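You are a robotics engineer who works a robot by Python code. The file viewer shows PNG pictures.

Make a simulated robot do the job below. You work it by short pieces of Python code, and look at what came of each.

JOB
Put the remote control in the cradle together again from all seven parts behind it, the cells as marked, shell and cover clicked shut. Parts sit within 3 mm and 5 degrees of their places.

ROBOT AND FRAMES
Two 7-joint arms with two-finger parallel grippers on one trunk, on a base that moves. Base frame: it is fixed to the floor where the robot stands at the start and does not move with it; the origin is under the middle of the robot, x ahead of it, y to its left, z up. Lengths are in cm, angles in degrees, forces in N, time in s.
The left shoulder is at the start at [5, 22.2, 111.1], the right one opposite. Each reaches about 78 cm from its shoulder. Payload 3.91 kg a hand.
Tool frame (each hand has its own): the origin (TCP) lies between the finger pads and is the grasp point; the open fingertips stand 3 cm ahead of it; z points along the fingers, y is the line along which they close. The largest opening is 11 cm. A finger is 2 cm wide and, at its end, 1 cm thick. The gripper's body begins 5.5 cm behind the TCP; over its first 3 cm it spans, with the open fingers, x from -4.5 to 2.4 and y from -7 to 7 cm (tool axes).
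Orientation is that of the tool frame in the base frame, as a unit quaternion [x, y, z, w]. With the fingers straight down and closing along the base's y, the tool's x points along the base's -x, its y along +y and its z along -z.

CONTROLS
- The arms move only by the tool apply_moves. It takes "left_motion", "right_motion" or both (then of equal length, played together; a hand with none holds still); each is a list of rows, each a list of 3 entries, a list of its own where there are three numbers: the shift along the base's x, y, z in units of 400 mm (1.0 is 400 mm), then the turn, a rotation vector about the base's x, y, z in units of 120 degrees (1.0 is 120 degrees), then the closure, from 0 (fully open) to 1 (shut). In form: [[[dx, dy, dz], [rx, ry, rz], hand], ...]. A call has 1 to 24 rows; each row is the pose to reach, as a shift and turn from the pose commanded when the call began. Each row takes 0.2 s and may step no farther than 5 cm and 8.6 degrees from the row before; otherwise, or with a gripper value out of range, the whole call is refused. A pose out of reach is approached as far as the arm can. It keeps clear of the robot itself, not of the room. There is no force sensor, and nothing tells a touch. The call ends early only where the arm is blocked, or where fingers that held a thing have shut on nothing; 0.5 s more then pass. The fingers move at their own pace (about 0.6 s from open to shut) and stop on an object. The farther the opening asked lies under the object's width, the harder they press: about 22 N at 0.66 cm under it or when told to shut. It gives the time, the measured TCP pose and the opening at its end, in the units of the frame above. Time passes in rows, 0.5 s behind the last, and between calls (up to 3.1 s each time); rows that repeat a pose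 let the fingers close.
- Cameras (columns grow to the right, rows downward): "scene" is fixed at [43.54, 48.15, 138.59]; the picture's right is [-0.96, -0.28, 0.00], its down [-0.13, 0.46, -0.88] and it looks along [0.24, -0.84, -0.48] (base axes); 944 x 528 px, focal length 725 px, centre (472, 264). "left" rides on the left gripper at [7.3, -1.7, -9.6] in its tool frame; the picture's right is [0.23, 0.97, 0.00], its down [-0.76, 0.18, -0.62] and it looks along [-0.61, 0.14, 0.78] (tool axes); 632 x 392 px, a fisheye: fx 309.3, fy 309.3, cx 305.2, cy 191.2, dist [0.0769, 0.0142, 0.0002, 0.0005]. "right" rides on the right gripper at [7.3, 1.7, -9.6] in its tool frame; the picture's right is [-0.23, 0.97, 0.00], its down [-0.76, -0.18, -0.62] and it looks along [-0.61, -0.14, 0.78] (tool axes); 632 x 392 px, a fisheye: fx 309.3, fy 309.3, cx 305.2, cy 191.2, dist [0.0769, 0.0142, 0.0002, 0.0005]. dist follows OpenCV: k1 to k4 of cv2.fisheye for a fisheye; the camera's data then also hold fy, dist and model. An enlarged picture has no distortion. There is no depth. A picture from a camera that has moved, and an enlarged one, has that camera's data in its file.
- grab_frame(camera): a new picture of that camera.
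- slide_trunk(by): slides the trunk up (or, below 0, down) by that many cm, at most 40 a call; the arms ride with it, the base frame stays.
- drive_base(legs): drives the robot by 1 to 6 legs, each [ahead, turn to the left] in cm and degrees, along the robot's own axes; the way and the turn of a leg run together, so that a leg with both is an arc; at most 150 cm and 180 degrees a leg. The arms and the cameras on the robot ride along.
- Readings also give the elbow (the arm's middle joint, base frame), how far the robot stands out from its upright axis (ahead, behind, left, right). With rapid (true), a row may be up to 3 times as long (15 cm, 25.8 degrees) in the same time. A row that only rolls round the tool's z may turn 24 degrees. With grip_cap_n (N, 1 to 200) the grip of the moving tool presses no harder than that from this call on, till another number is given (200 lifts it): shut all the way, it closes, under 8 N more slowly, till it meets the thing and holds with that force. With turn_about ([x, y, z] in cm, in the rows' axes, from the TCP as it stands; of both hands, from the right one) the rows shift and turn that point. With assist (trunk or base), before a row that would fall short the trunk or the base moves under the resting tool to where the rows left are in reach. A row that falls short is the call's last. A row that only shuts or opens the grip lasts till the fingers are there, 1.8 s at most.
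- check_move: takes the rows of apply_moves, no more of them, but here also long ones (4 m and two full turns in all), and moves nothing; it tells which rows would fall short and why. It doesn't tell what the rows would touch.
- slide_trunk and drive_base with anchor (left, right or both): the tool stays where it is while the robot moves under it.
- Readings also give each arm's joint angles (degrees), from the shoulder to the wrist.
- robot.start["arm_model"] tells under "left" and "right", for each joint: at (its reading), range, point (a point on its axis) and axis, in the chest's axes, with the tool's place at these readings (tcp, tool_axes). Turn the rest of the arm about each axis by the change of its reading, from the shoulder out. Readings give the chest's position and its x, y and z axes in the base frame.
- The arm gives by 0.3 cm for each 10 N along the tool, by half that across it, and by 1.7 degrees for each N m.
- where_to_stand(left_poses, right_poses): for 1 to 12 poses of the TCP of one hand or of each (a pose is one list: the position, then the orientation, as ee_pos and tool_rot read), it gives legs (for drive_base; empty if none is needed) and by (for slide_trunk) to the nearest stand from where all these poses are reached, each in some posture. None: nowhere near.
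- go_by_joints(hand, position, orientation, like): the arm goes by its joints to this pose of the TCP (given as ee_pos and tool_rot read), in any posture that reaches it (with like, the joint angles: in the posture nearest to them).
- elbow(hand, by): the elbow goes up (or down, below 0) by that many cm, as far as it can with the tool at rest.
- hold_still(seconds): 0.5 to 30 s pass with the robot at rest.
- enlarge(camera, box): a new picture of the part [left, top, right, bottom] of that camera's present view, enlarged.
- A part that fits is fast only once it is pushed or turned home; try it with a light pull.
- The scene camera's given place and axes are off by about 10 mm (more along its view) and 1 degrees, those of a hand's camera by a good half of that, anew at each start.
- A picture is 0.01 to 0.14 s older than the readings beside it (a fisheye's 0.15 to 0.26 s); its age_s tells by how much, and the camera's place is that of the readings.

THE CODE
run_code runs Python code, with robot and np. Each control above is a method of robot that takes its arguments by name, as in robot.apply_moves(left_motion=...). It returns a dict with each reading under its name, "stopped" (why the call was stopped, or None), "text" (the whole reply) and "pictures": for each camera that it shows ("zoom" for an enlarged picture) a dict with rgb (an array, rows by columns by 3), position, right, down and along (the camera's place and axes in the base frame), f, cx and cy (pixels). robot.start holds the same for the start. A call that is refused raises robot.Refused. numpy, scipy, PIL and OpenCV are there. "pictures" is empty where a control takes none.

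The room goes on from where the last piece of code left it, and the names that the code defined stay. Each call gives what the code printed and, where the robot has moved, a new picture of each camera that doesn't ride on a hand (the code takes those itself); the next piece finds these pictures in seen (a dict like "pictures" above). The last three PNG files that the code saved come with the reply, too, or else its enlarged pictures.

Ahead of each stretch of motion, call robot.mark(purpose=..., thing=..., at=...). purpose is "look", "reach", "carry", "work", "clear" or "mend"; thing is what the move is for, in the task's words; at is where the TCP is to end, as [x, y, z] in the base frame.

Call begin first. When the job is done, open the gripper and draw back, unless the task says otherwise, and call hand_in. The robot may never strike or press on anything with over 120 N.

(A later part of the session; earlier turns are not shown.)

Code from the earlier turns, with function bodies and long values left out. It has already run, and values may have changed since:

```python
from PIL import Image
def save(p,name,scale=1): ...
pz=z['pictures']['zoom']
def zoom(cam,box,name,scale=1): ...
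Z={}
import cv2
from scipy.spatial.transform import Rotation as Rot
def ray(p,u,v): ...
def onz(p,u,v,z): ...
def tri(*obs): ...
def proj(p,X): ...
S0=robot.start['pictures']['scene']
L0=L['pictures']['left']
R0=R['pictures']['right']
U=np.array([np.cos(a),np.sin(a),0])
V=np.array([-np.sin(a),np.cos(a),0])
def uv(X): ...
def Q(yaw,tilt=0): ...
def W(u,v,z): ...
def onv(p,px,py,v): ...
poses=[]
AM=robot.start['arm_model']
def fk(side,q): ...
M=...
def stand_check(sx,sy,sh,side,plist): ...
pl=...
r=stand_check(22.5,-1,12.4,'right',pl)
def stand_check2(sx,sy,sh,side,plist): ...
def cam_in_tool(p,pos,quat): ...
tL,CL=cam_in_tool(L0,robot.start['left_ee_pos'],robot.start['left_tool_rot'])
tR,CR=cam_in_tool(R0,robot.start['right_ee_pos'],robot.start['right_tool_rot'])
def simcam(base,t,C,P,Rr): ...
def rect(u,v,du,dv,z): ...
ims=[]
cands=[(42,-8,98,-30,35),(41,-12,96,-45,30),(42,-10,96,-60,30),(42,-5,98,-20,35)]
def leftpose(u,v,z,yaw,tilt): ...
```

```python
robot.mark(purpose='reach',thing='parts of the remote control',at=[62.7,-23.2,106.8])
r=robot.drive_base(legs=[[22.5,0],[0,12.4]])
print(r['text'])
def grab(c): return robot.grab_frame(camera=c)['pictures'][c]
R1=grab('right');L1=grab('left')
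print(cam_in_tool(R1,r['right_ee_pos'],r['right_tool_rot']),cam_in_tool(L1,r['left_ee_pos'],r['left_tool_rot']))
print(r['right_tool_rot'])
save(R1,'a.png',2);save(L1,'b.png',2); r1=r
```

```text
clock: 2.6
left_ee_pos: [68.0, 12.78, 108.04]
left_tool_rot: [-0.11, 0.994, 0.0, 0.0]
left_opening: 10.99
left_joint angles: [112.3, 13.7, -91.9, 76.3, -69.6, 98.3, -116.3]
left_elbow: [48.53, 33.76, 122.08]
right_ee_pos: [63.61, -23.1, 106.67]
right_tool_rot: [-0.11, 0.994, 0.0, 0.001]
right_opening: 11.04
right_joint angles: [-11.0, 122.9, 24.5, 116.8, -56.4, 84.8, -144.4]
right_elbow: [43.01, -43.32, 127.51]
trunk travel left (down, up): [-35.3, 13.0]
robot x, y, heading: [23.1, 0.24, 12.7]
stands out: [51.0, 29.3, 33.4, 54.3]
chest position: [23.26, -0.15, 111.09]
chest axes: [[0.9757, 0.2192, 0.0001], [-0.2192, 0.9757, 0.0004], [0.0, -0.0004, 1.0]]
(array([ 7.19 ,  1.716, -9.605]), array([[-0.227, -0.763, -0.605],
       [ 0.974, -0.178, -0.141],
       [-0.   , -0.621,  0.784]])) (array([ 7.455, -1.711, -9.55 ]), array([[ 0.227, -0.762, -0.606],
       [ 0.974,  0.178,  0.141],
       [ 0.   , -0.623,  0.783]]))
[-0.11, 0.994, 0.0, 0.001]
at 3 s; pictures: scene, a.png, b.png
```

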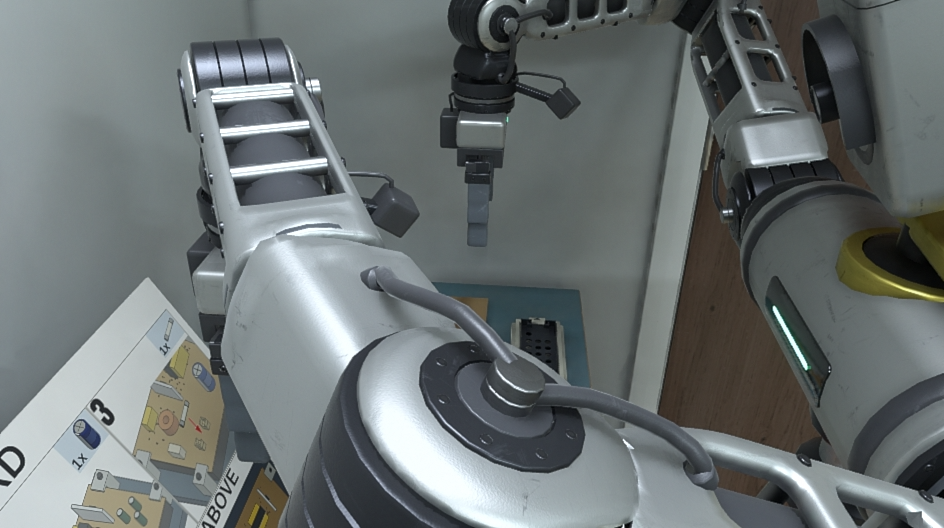

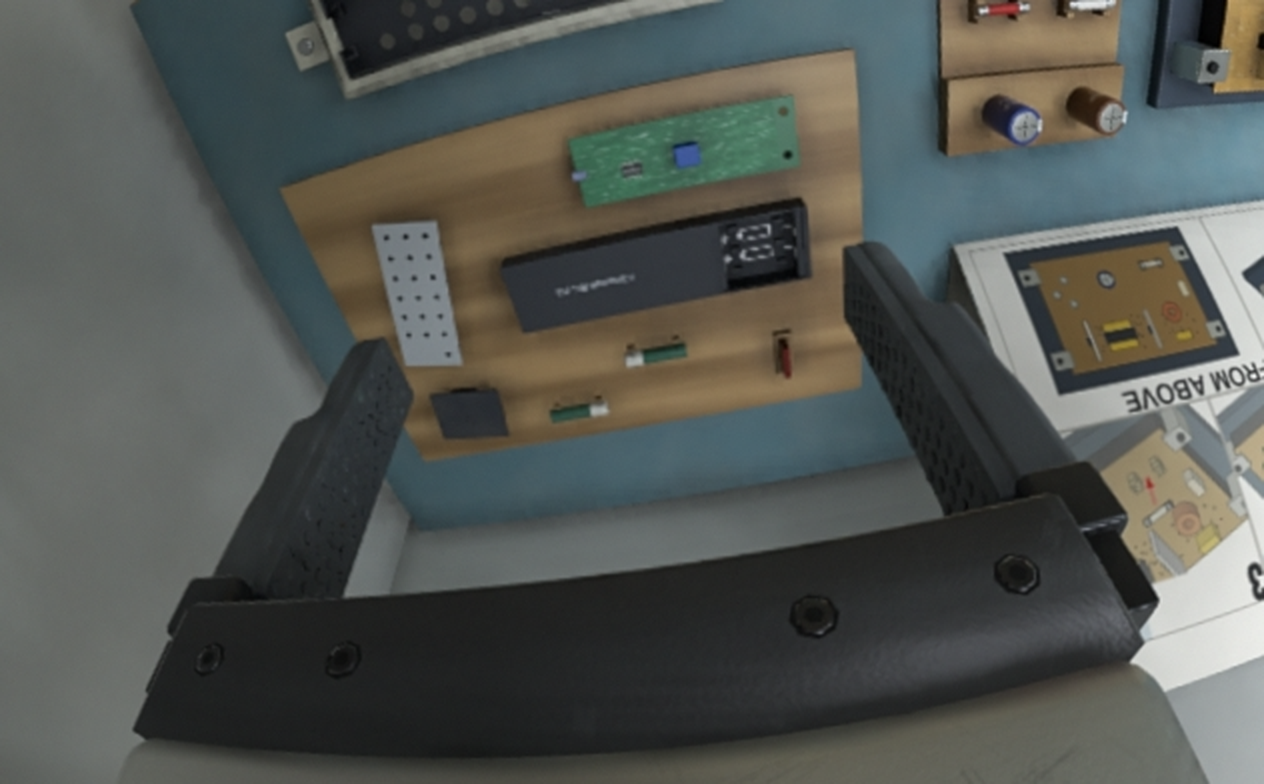

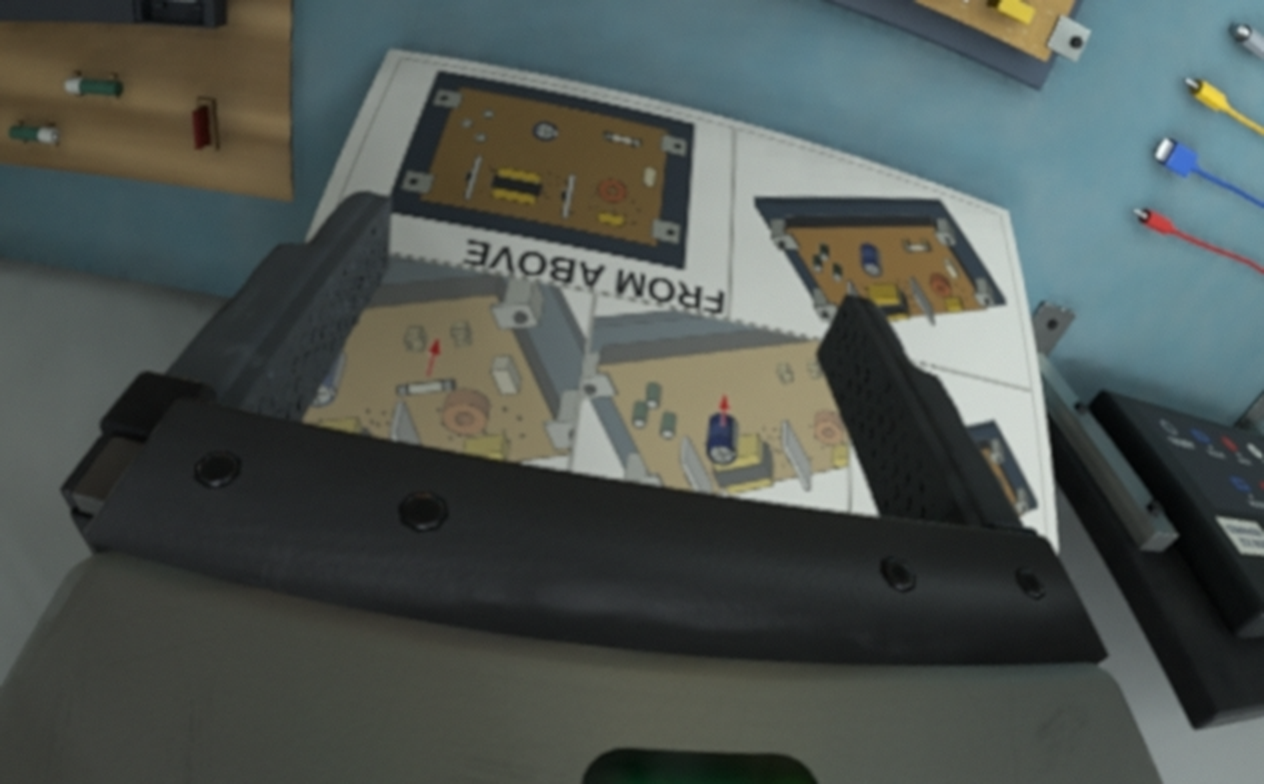

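```python
import time, pickle
def fish_px(x,y,p=R0):
    r=np.hypot(x,y)+1e-12;th=np.arctan(r);k=p['dist'];td=th*(1+k[0]*th**2+k[1]*th**4+k[2]*th**6+k[3]*th**8)
    return p['cx']+p['f']*td*x/r,p['cy']+p['f']*td*y/r
def zoom_at(cam,X,half,base=None):
    base=base or grab(cam); c=proj(base,X)[0]; h,w=base['rgb'].shape[:2]
    hx=half*(944/528 if cam=='scene' else 1)
    box=[max(0,c[0]-hx),max(0,c[1]-half),min(w,c[0]+hx),min(h,c[1]+half)]
    return robot.enlarge(camera=cam,box=[int(round(b)) for b in box])['pictures']['zoom']
t=time.time()
for half in [60,40,25]:
    p=zoom_at('right',W(76.6,-52,81.5),half,R1); print(p['f'],p['cx'],p['cy'],p['position'],time.time()-t)
save(p,'a.png',1.5)
p=zoom_at('right',W(67.4,-29,82),30,R1); print(p['f']); save(p,'b.png',1.5)
p=zoom_at('right',W(76.7,-29,82),25,R1); print(p['f']); save(p,'c.png',1.5)
```

```text
1517.8 701.7 253.1 [ 56.2  -23.   116.26] 1.2583472728729248
2300.2 886.7 223.9 [ 56.2  -23.   116.26] 2.278271436691284
2357.6 894.1 223.1 [ 56.2  -23.   116.26] 3.227658271789551
2357.6
2357.6
at 3 s; pictures: a.png, b.png, c.png
```

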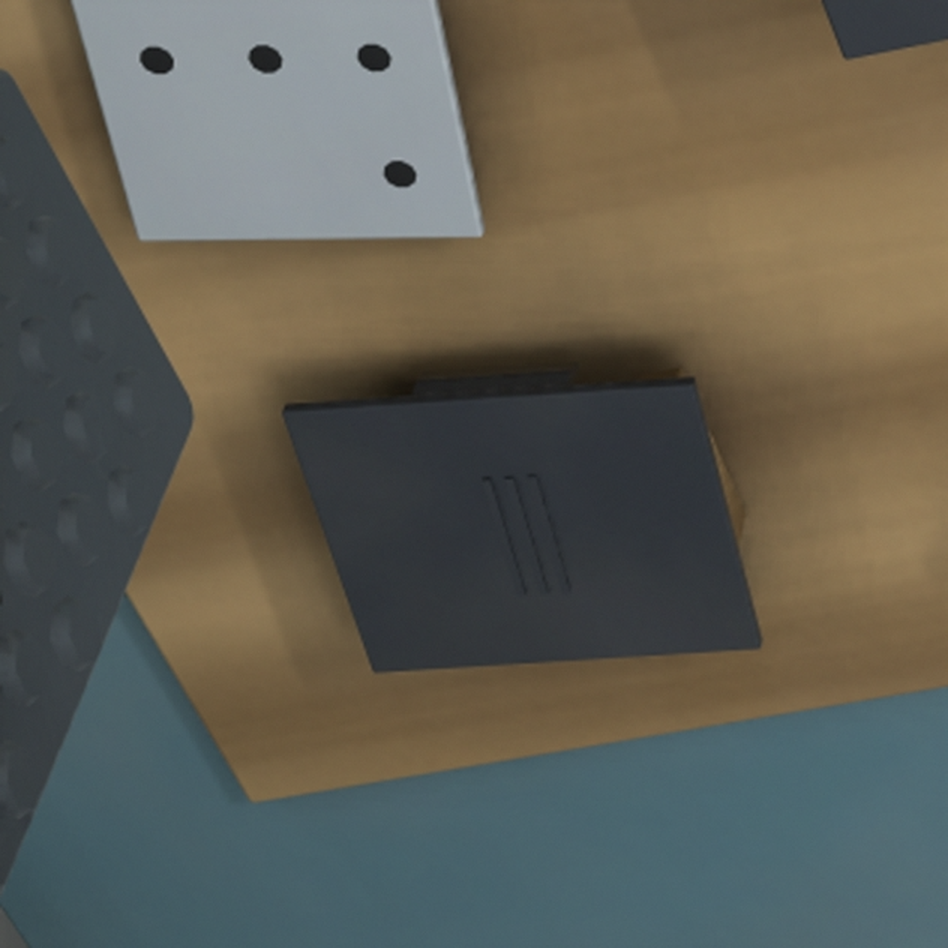

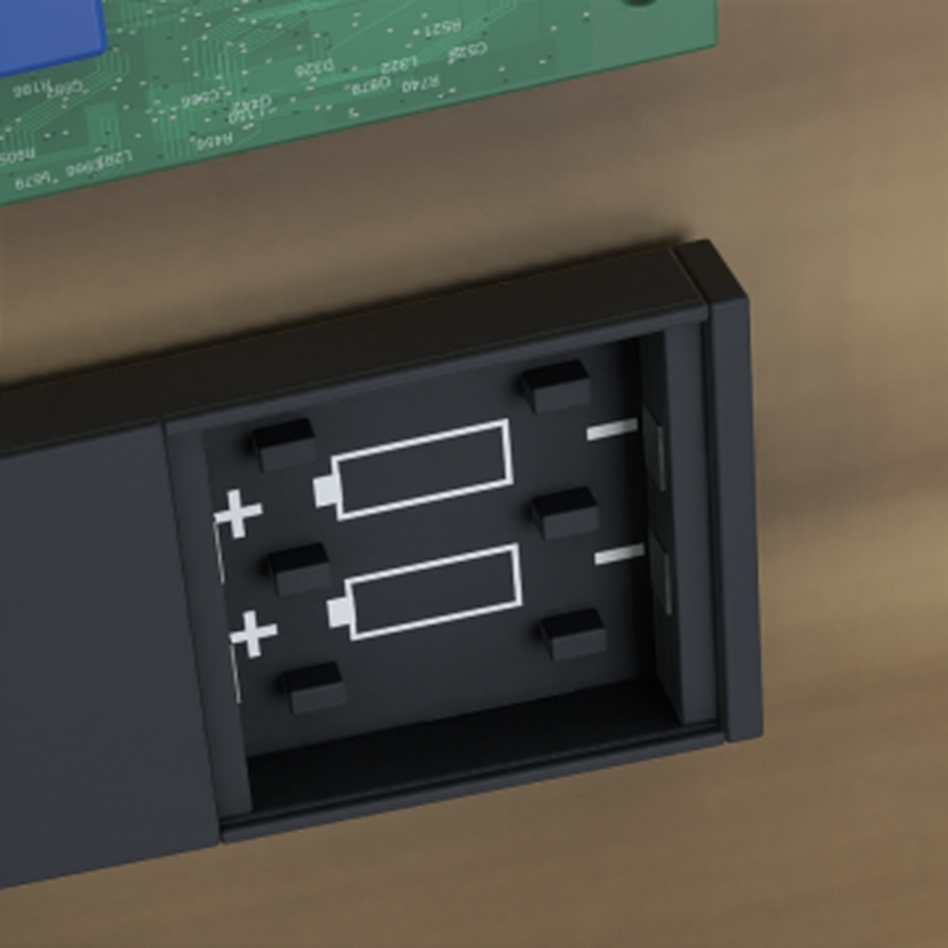

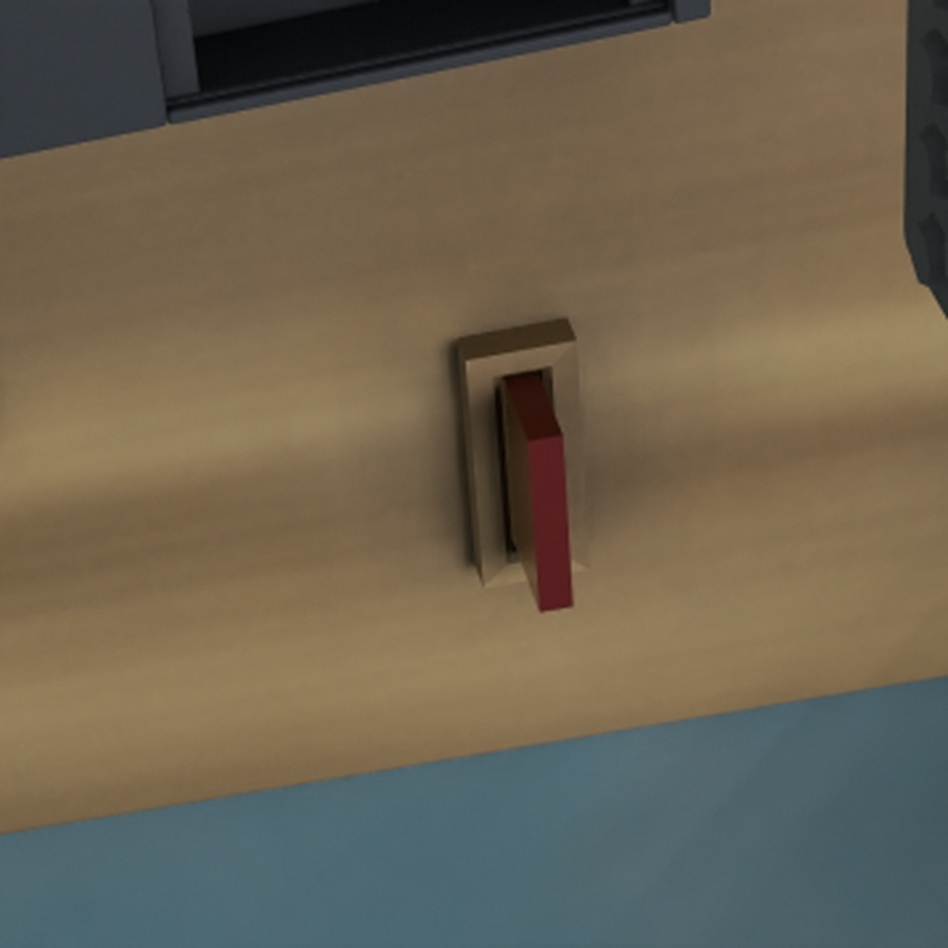

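```python
VW={}
def mosaic(cam,name,F=1800,region=None):
    base=grab(cam); tiles=[]
    if cam=='scene':
        F=4350; l,t,r_,b=region or (270,280,600,470)
        for y in np.arange(t,b-10,75):
            for x in np.arange(l,r_-10,140):
                tiles.append(robot.enlarge(camera=cam,box=[int(x),int(y),int(min(944,x+155)),int(min(528,y+87))])['pictures']['zoom'])
        x0,x1,y0,y1=(l-472)/725,(r_-472)/725,(t-264)/725,(b-264)/725
    else:
        l,t,r_,b=region or (100,0,520,290)
        for y in np.arange(t,b-20,70):
            for x in np.arange(l,r_-20,70):
                tiles.append(robot.enlarge(camera=cam,box=[int(x),int(y),int(min(632,x+90)),int(min(392,y+90))])['pictures']['zoom'])
        K=np.array([[base['f'],0,base['cx']],[0,base['fy'],base['cy']],[0,0,1.]])
        c=cv2.fisheye.undistortPoints(np.array([[[l,t],[r_,t],[l,b],[r_,b]]],float),K,np.array(base['dist'],float))[0]
        x0,y0=c.min(0);x1,y1=c.max(0)
    w,h=int((x1-x0)*F),int((y1-y0)*F); cx,cy=-x0*F,-y0*F
    acc=np.zeros((h,w,3),np.float32); ws=np.zeros((h,w),np.float32)+1e-9
    for p in tiles:
        s=F/p['f']; A=np.array([[s,0,cx-s*(p['cx']-0.5)],[0,s,cy-s*(p['cy']-0.5)]])
        hh,ww=p['rgb'].shape[:2]; wt=np.outer(np.hanning(hh),np.hanning(ww)).astype(np.float32)**2
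        wi=cv2.warpAffine(wt,A,(w,h)); acc+=cv2.warpAffine(p['rgb'].astype(np.float32),A,(w,h),flags=cv2.INTER_CUBIC,borderMode=cv2.BORDER_REPLICATE)*wi[...,None]; ws+=wi
    out=dict(rgb=np.clip(acc/ws[...,None],0,255).astype(np.uint8),f=F,cx=cx,cy=cy,cam=cam,name=name,base=base,**{k:np.array(base[k]) for k in('position','right','down','along')})
    VW[name]=out; return out
def crop(p,x0,y0,x1,y1,name,size=1000,gamma=1.0,grid=True,pts=None,lines=None):
    s=size/max(x1-x0,y1-y0)
    im=cv2.warpAffine(p['rgb'],np.array([[s,0,-x0*s],[0,s,-y0*s]]),(int((x1-x0)*s),int((y1-y0)*s)),flags=cv2.INTER_CUBIC if s>=1 else cv2.INTER_LINEAR)
    if gamma!=1: im=(255*(im/255.)**gamma).astype(np.uint8)
    if grid:
        st=[q for q in (10,20,50,100,200,500) if q*s>=60][0]
        for x in range(int(np.ceil(x0/st))*st,int(x1),st):
            cv2.line(im,(int((x-x0)*s),0),(int((x-x0)*s),8),(255,255,0),1); cv2.putText(im,str(x),(int((x-x0)*s)+2,20),0,0.4,(255,255,0),1)
        for y in range(int(np.ceil(y0/st))*st,int(y1),st):
            cv2.line(im,(0,int((y-y0)*s)),(8,int((y-y0)*s)),(255,255,0),1); cv2.putText(im,str(y),(10,int((y-y0)*s)+4),0,0.4,(255,255,0),1)
    if pts is not None:
        for q in pts: cv2.circle(im,(int((q[0]-x0)*s*16),int((q[1]-y0)*s*16)),32,(255,0,0),-1,cv2.LINE_AA,4)
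    for i,ln in enumerate(lines or []):
        cv2.polylines(im,[((np.array(ln)-[x0,y0])*s*16).astype(np.int32)],True,[(255,60,60),(255,255,0),(0,255,255),(255,0,255)][i%4],1,cv2.LINE_AA,4)
    if name: Image.fromarray(im).save(name)
    return im
def full(p,name,size=1400,**k): return crop(p,0,0,p['rgb'].shape[1],p['rgb'].shape[0],name,size,**k)
m=mosaic('right','R1'); print(m['rgb'].shape); full(m,'a.png')
m=mosaic('left','L1',region=(0,0,160,110)); print(m['rgb'].shape); full(m,'b.png')
```

```text
(2097, 3105, 3)
(1173, 1775, 3)
at 3 s; pictures: a.png, b.png
```

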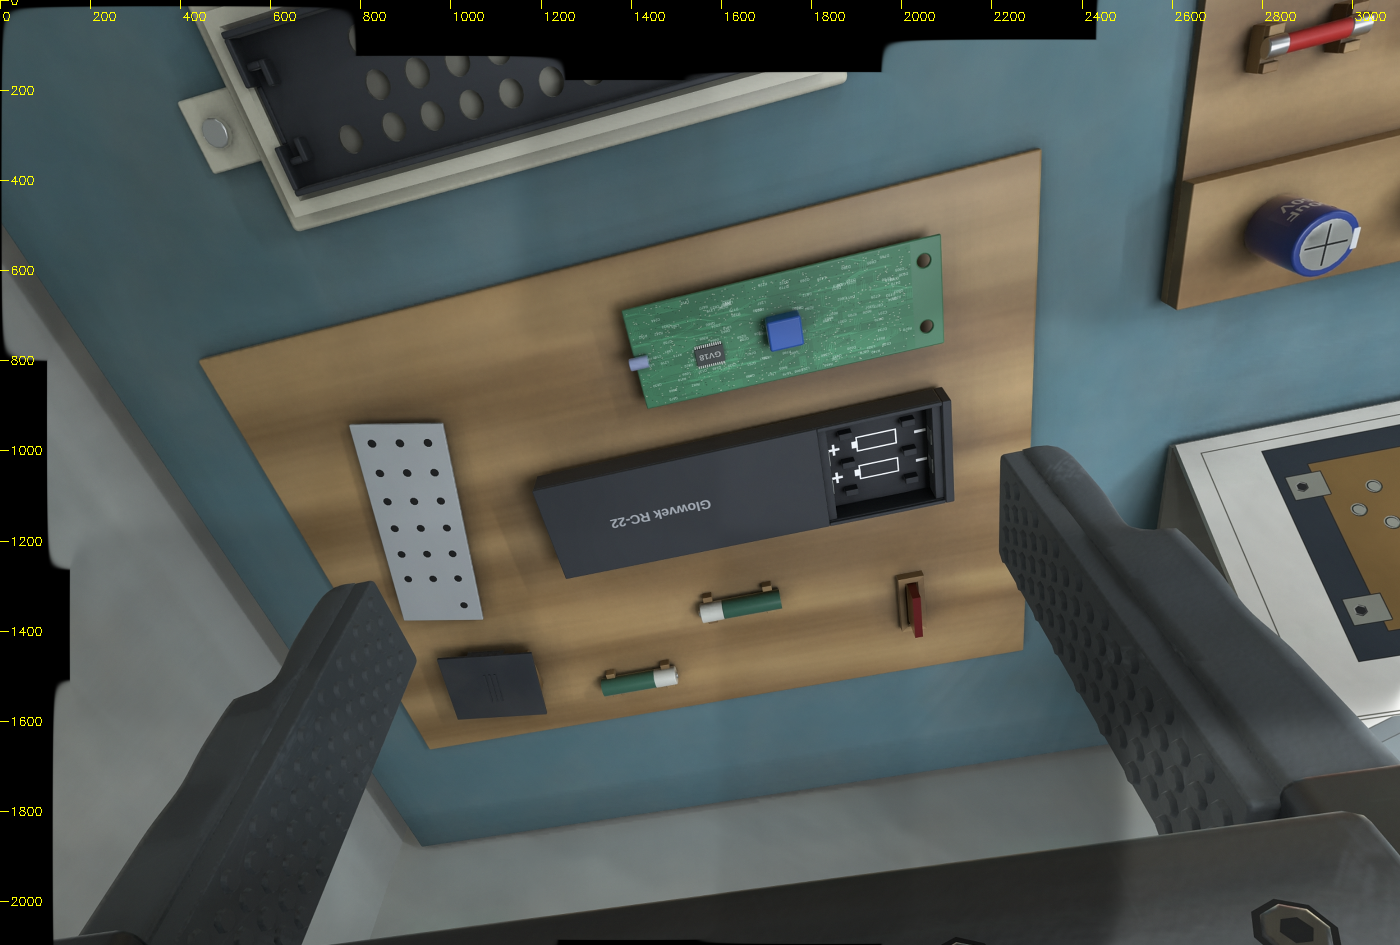

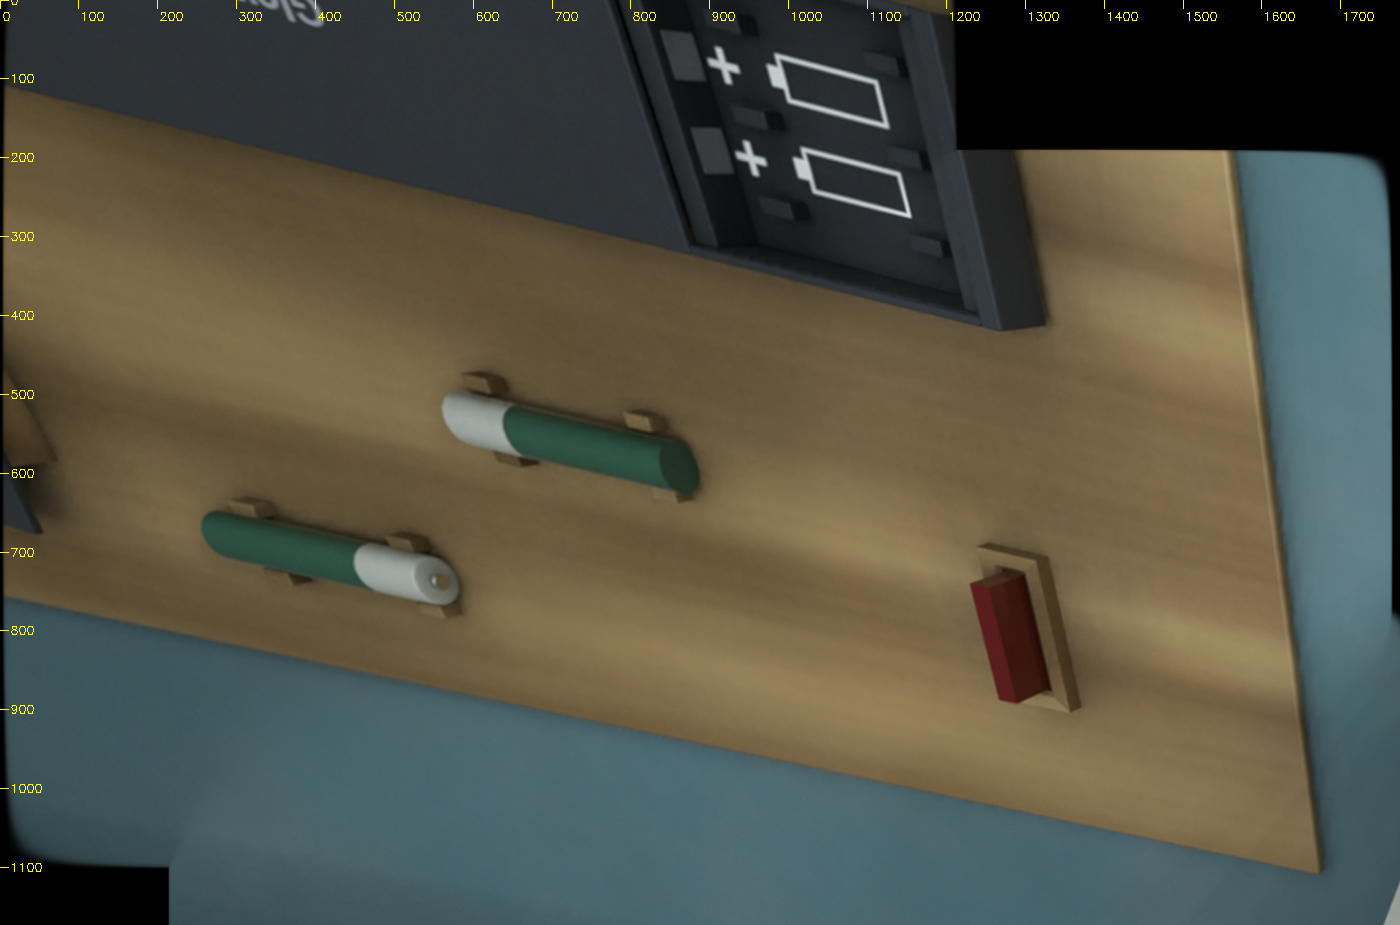

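```python
from scipy.optimize import least_squares
CH=np.array([23.2,-0.05,111.1]); RCH=Rot.from_euler('z',12.65,degrees=True).as_matrix()
def fkw(side,q):
    p,Rm,pts=fk(side,q); return CH+RCH@p,RCH@Rm,CH+pts@RCH.T
print(fkw('left',r1['left_joint angles'])[0],fkw('right',r1['right_joint angles'])[0])
def ik(side,P,Rr,q0,ez=None):
    rg=np.array(AM[side]['range'])
    def f(q):
        p,Rm,pts=fkw(side,q); e=list((p-P)*10)+list(Rot.from_matrix(Rm@Rr.as_matrix().T).as_rotvec(degrees=True)*5)
        if ez is not None: e.append(pts[3][2]-ez)
        return np.array(e+list((q-q0)*0.002))
    s=least_squares(f,np.clip(q0,rg[:,0]+1,rg[:,1]-1),bounds=(rg[:,0],rg[:,1])); return s.x,s.cost
q0=np.array(r1['left_joint angles']); ims=[];ims2=[]
for c,ez in [((40,-12,93,-30,45),100),((41,-12,94,-35,40),98),((40,-13,92,-40,45),97),((42,-12,94,-25,45),97)]:
    P,Rr=leftpose(*c); q,cost=ik('left',P,Rr,q0,ez); p,Rm,pts=fkw('left',q)
    pc=simcam(L0,tL,CL,P,Rr)
    print(c,q,round(cost,3),'elbow',uv(pts[3]),'wrist',uv(pts[5]),'cam',uv(pc['position']))
    im=S0['rgb'].copy()
    for A,B,rad in [(pts[1],pts[3],6),(pts[3],pts[5],5),(pts[5],p,4.5)]:
        for s in np.linspace(0,1,8):
            X=A+(B-A)*s; d=(X-S0['position'])@S0['along']
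            if d>8: cv2.circle(im,tuple(int(k) for k in proj(S0,X)[0]),int(rad*725/d),(255,255,0),2)
    ims.append(im[::2,::2]); im=L0['rgb'].copy()
    cv2.polylines(im,[proj(pc,rect(49.2,-39.7,2.5,9.4,82.6)).astype(np.int32),proj(pc,rect(69,-40,12.5,18,80.7)).astype(np.int32)],True,(255,255,0),2); ims2.append(im)
Image.fromarray(np.vstack([np.hstack(ims[:2]),np.hstack(ims[2:])])).save('a.png')
Image.fromarray(np.vstack([np.hstack(ims2[:2]),np.hstack(ims2[2:])])).resize((950,590)).save('b.png')
```

```text
[ 67.94   12.745 108.049] [ 63.63  -23.129 106.809]
(40, -12, 93, -30, 45) [  68.215    8.876  -92.455  144.    -144.661   81.311  -91.204] 379.749 elbow [55.097 19.957 99.988] wrist [ 37.258  -1.847 106.308] cam [31.703 -3.583 95.99 ]
(41, -12, 94, -35, 40) [  63.336    9.054  -82.555  144.    -135.259   88.565 -103.446] 105.097 elbow [54.197 20.059 97.997] wrist [ 38.436  -1.656 108.657] cam [33.295 -3.316 97.722]
(40, -13, 92, -40, 45) [  61.868    8.437  -92.739  144.    -150.012   84.454 -104.518] 148.903 elbow [53.713 19.723 96.992] wrist [ 36.491  -1.928 105.253] cam [32.434 -3.739 94.37 ]
(42, -12, 94, -25, 45) [  60.714   14.501  -82.157  144.    -138.545   80.759  -97.753] 159.543 elbow [53.221 22.864 96.997] wrist [ 39.896  -0.525 107.437] cam [33.693 -3.836 97.601]
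at 3 s; pictures: a.png, b.png
```

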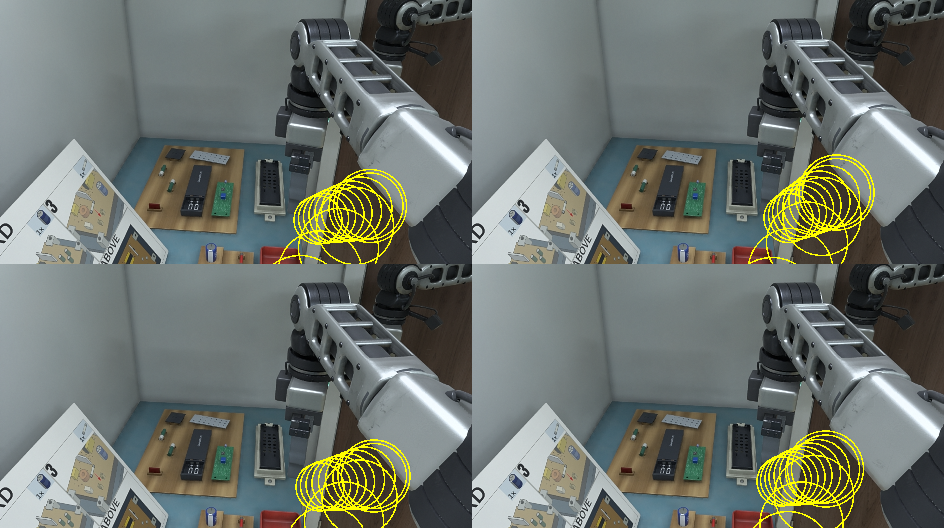

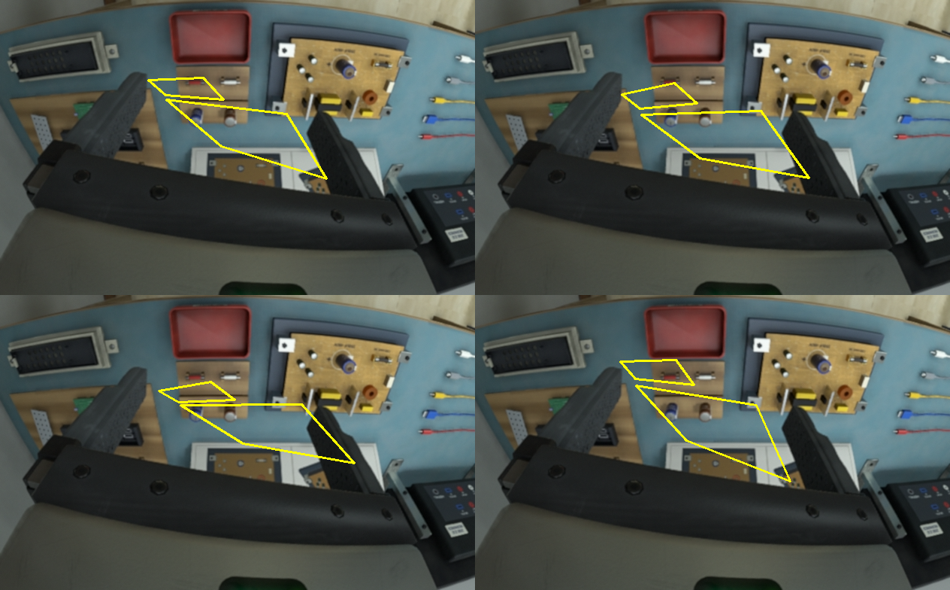

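```python
ims=[];ims2=[]
for c,ez in [((41.5,-15,93,-35,36),98),((42,-15.5,93,-35,38),98)]:
    P,Rr=leftpose(*c); q,cost=ik('left',P,Rr,q0,ez); p,Rm,pts=fkw('left',q)
    pc=simcam(L0,tL,CL,P,Rr)
    print(c,q,round(cost,3),'elbow',uv(pts[3]),'wrist',uv(pts[5]),'cam',uv(pc['position']))
    Rl=Rot.from_quat(r1['left_tool_rot'])
    print(robot.check_move(left_motion=[[list((P-np.array(r1['left_ee_pos']))/40),list((Rr*Rl.inv()).as_rotvec(degrees=True)/120),0]])['text'])
    im=S0['rgb'].copy()
    for A,B,rad in [(pts[1],pts[3],6),(pts[3],pts[5],5),(pts[5],p,4.5)]:
        for s in np.linspace(0,1,8):
            X=A+(B-A)*s; d=(X-S0['position'])@S0['along']
            if d>8: cv2.circle(im,tuple(int(k) for k in proj(S0,X)[0]),int(rad*725/d),(255,255,0),2)
    ims.append(im[::2,::2]); im=L0['rgb'].copy()
    cv2.polylines(im,[proj(pc,rect(49.2,-39.7,2.5,9.4,82.6)).astype(np.int32),proj(pc,rect(69,-40,12.5,18,80.7)).astype(np.int32)],True,(255,255,0),2); ims2.append(im)
for s in np.linspace(0,1,7):
    p,Rm,pts=fkw('left',q0+(q-q0)*s); print(uv(p),uv(pts[3]))
Image.fromarray(np.hstack(ims)).save('a.png');Image.fromarray(np.hstack(ims2)).save('b.png')
```

```text
(41.5, -15, 93, -35, 36) [  63.572    3.669  -84.199  139.18  -135.147   90.935 -102.712] 0.022 elbow [54.35  17.254 98.001] wrist [ 38.214  -4.326 108.371] cam [33.818 -6.62  97.405]
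every row is in reach
(42, -15.5, 93, -35, 38) [  63.595    4.818  -84.612  138.7   -136.635   87.909 -103.411] 0.022 elbow [54.343 17.851 98.001] wrist [ 38.703  -4.276 107.972] cam [34.329 -6.949 97.083]
every row is in reach
[ 69.092  -2.141 108.049] [ 54.745  22.444 122.185]
[ 66.808  -3.977 101.428] [ 56.15   21.688 118.302]
[63.445 -6.191 96.148] [ 56.981  20.928 114.242]
[59.062 -8.76  92.419] [ 57.217  20.163 110.092]
[ 53.79  -11.457  90.509] [ 56.85   19.395 105.942]
[ 47.933 -13.877  90.665] [ 55.885  18.624 101.882]
[ 42.  -15.5  93. ] [54.343 17.851 98.001]
at 3 s; pictures: scene, a.png, b.png
```

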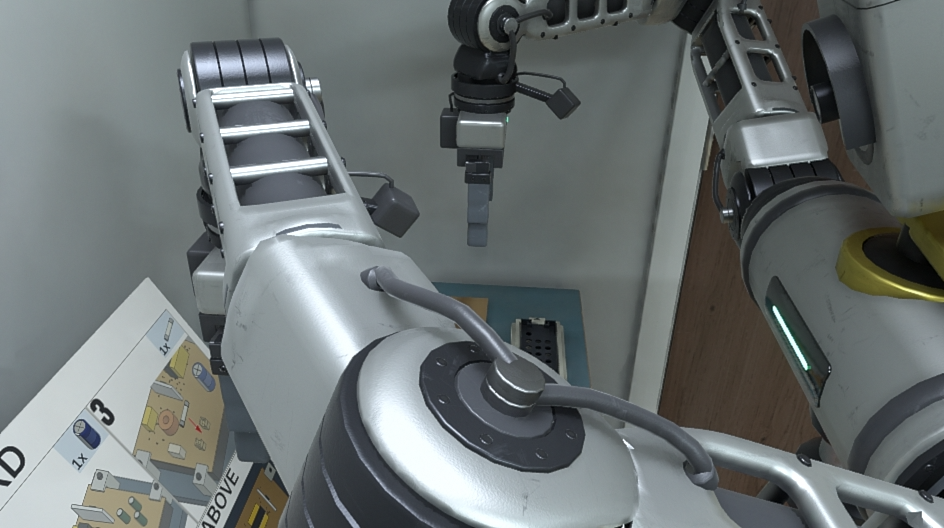

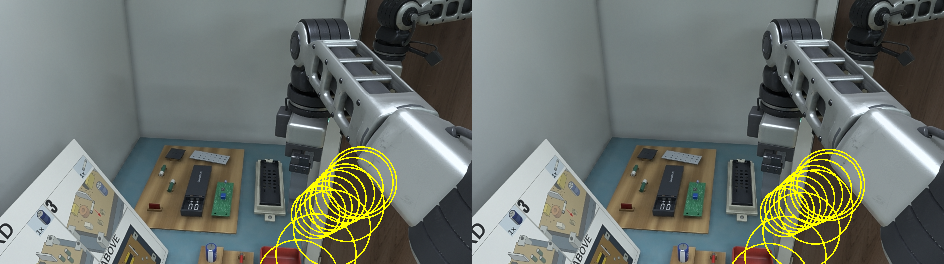

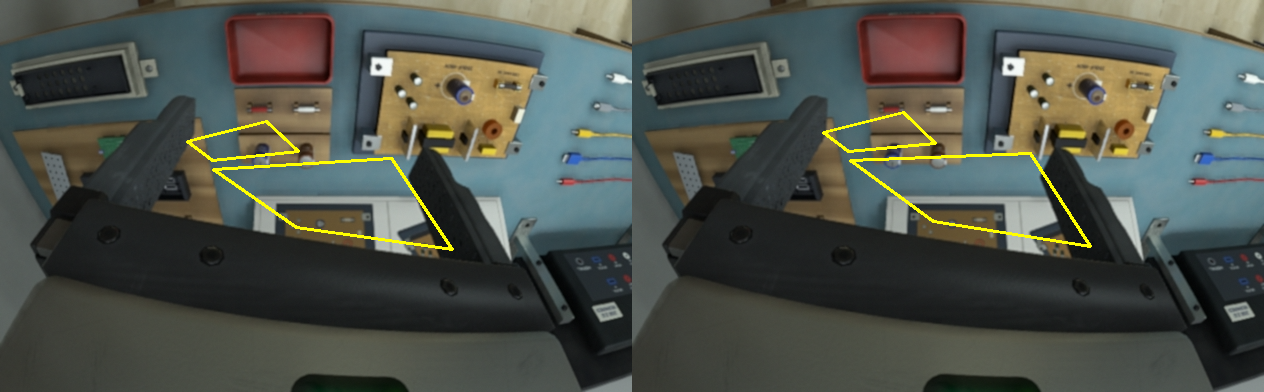

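```python
P,Rr=leftpose(41,-15.5,95,-42,36); q,cost=ik('left',P,Rr,q0,101); print(q,cost)
robot.mark(purpose='clear',thing='left arm, out of the view of the cradle and parts',at=[float(k) for k in P])
r=robot.go_by_joints(hand='left',position=[float(k) for k in P],orientation=[float(k) for k in Rr.as_quat()],like=[float(k) for k in q])
print(r['text']); r2=r
L2=grab('left'); save(L2,'a.png',2); print(grab('right')['position'])
```

```text
[  69.715    0.338  -83.034  139.05  -130.698   91.717 -104.825] 0.01983233777862234
clock: 5.0
left_ee_pos: [43.34, -6.39, 94.95]
left_tool_rot: [0.34, 0.888, -0.192, 0.243]
left_opening: 10.99
left_joint angles: [68.2, 0.0, -82.5, 138.9, -131.3, 92.7, -105.9]
left_elbow: [50.75, 26.95, 100.3]
right_ee_pos: [63.69, -23.1, 106.83]
right_tool_rot: [-0.11, 0.994, 0.0, 0.001]
right_opening: 11.04
right_joint angles: [-11.2, 122.5, 24.9, 116.8, -56.6, 85.0, -144.2]
right_elbow: [43.24, -43.5, 127.21]
trunk travel left (down, up): [-35.3, 13.0]
robot x, y, heading: [23.1, 0.24, 12.7]
stands out: [40.0, 29.3, 29.3, 54.3]
chest position: [23.25, -0.11, 111.14]
chest axes: [[0.9756, 0.2196, 0.0001], [-0.2196, 0.9756, 0.0001], [-0.0001, -0.0001, 1.0]]
[ 56.22 -23.03 116.41]
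at 5 s; pictures: scene, a.png
```

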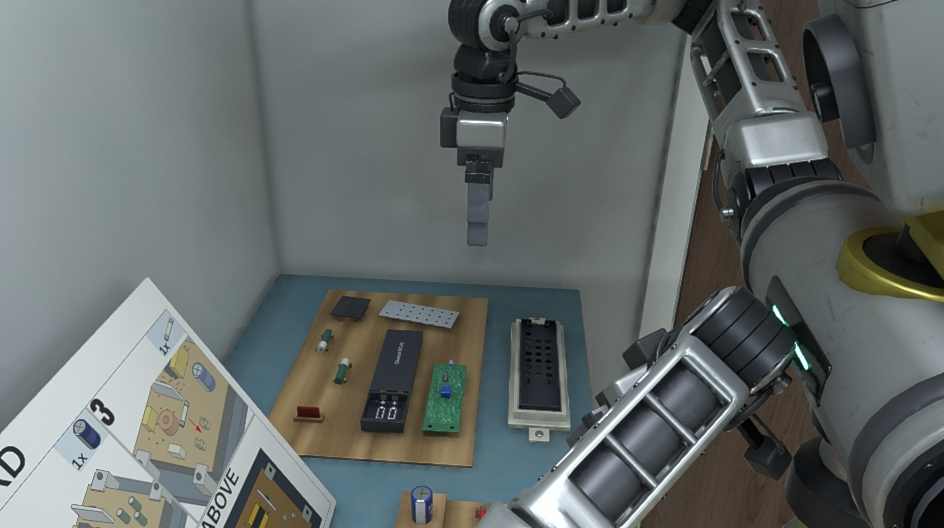

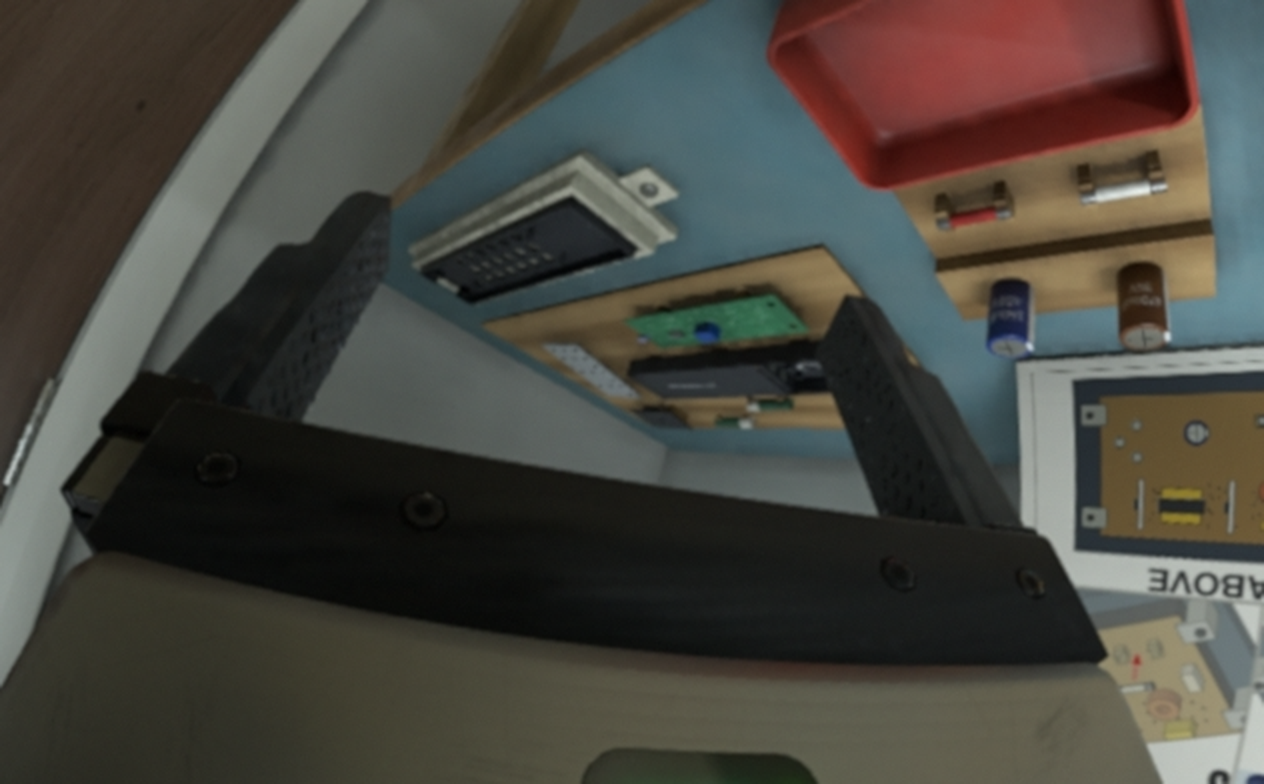

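```python
m=mosaic('scene','S2'); print(m['rgb'].shape); full(m,'a.png')
m=mosaic('left','L2',region=(190,60,440,230)); print(m['rgb'].shape); full(m,'b.png',gamma=0.7)
Z['fing1']=zoom('scene',[400,170,555,257],'c.png')
```

```text
(1140, 1979, 3)
(1081, 1595, 3)
at 5 s; pictures: a.png, b.png, c.png
```

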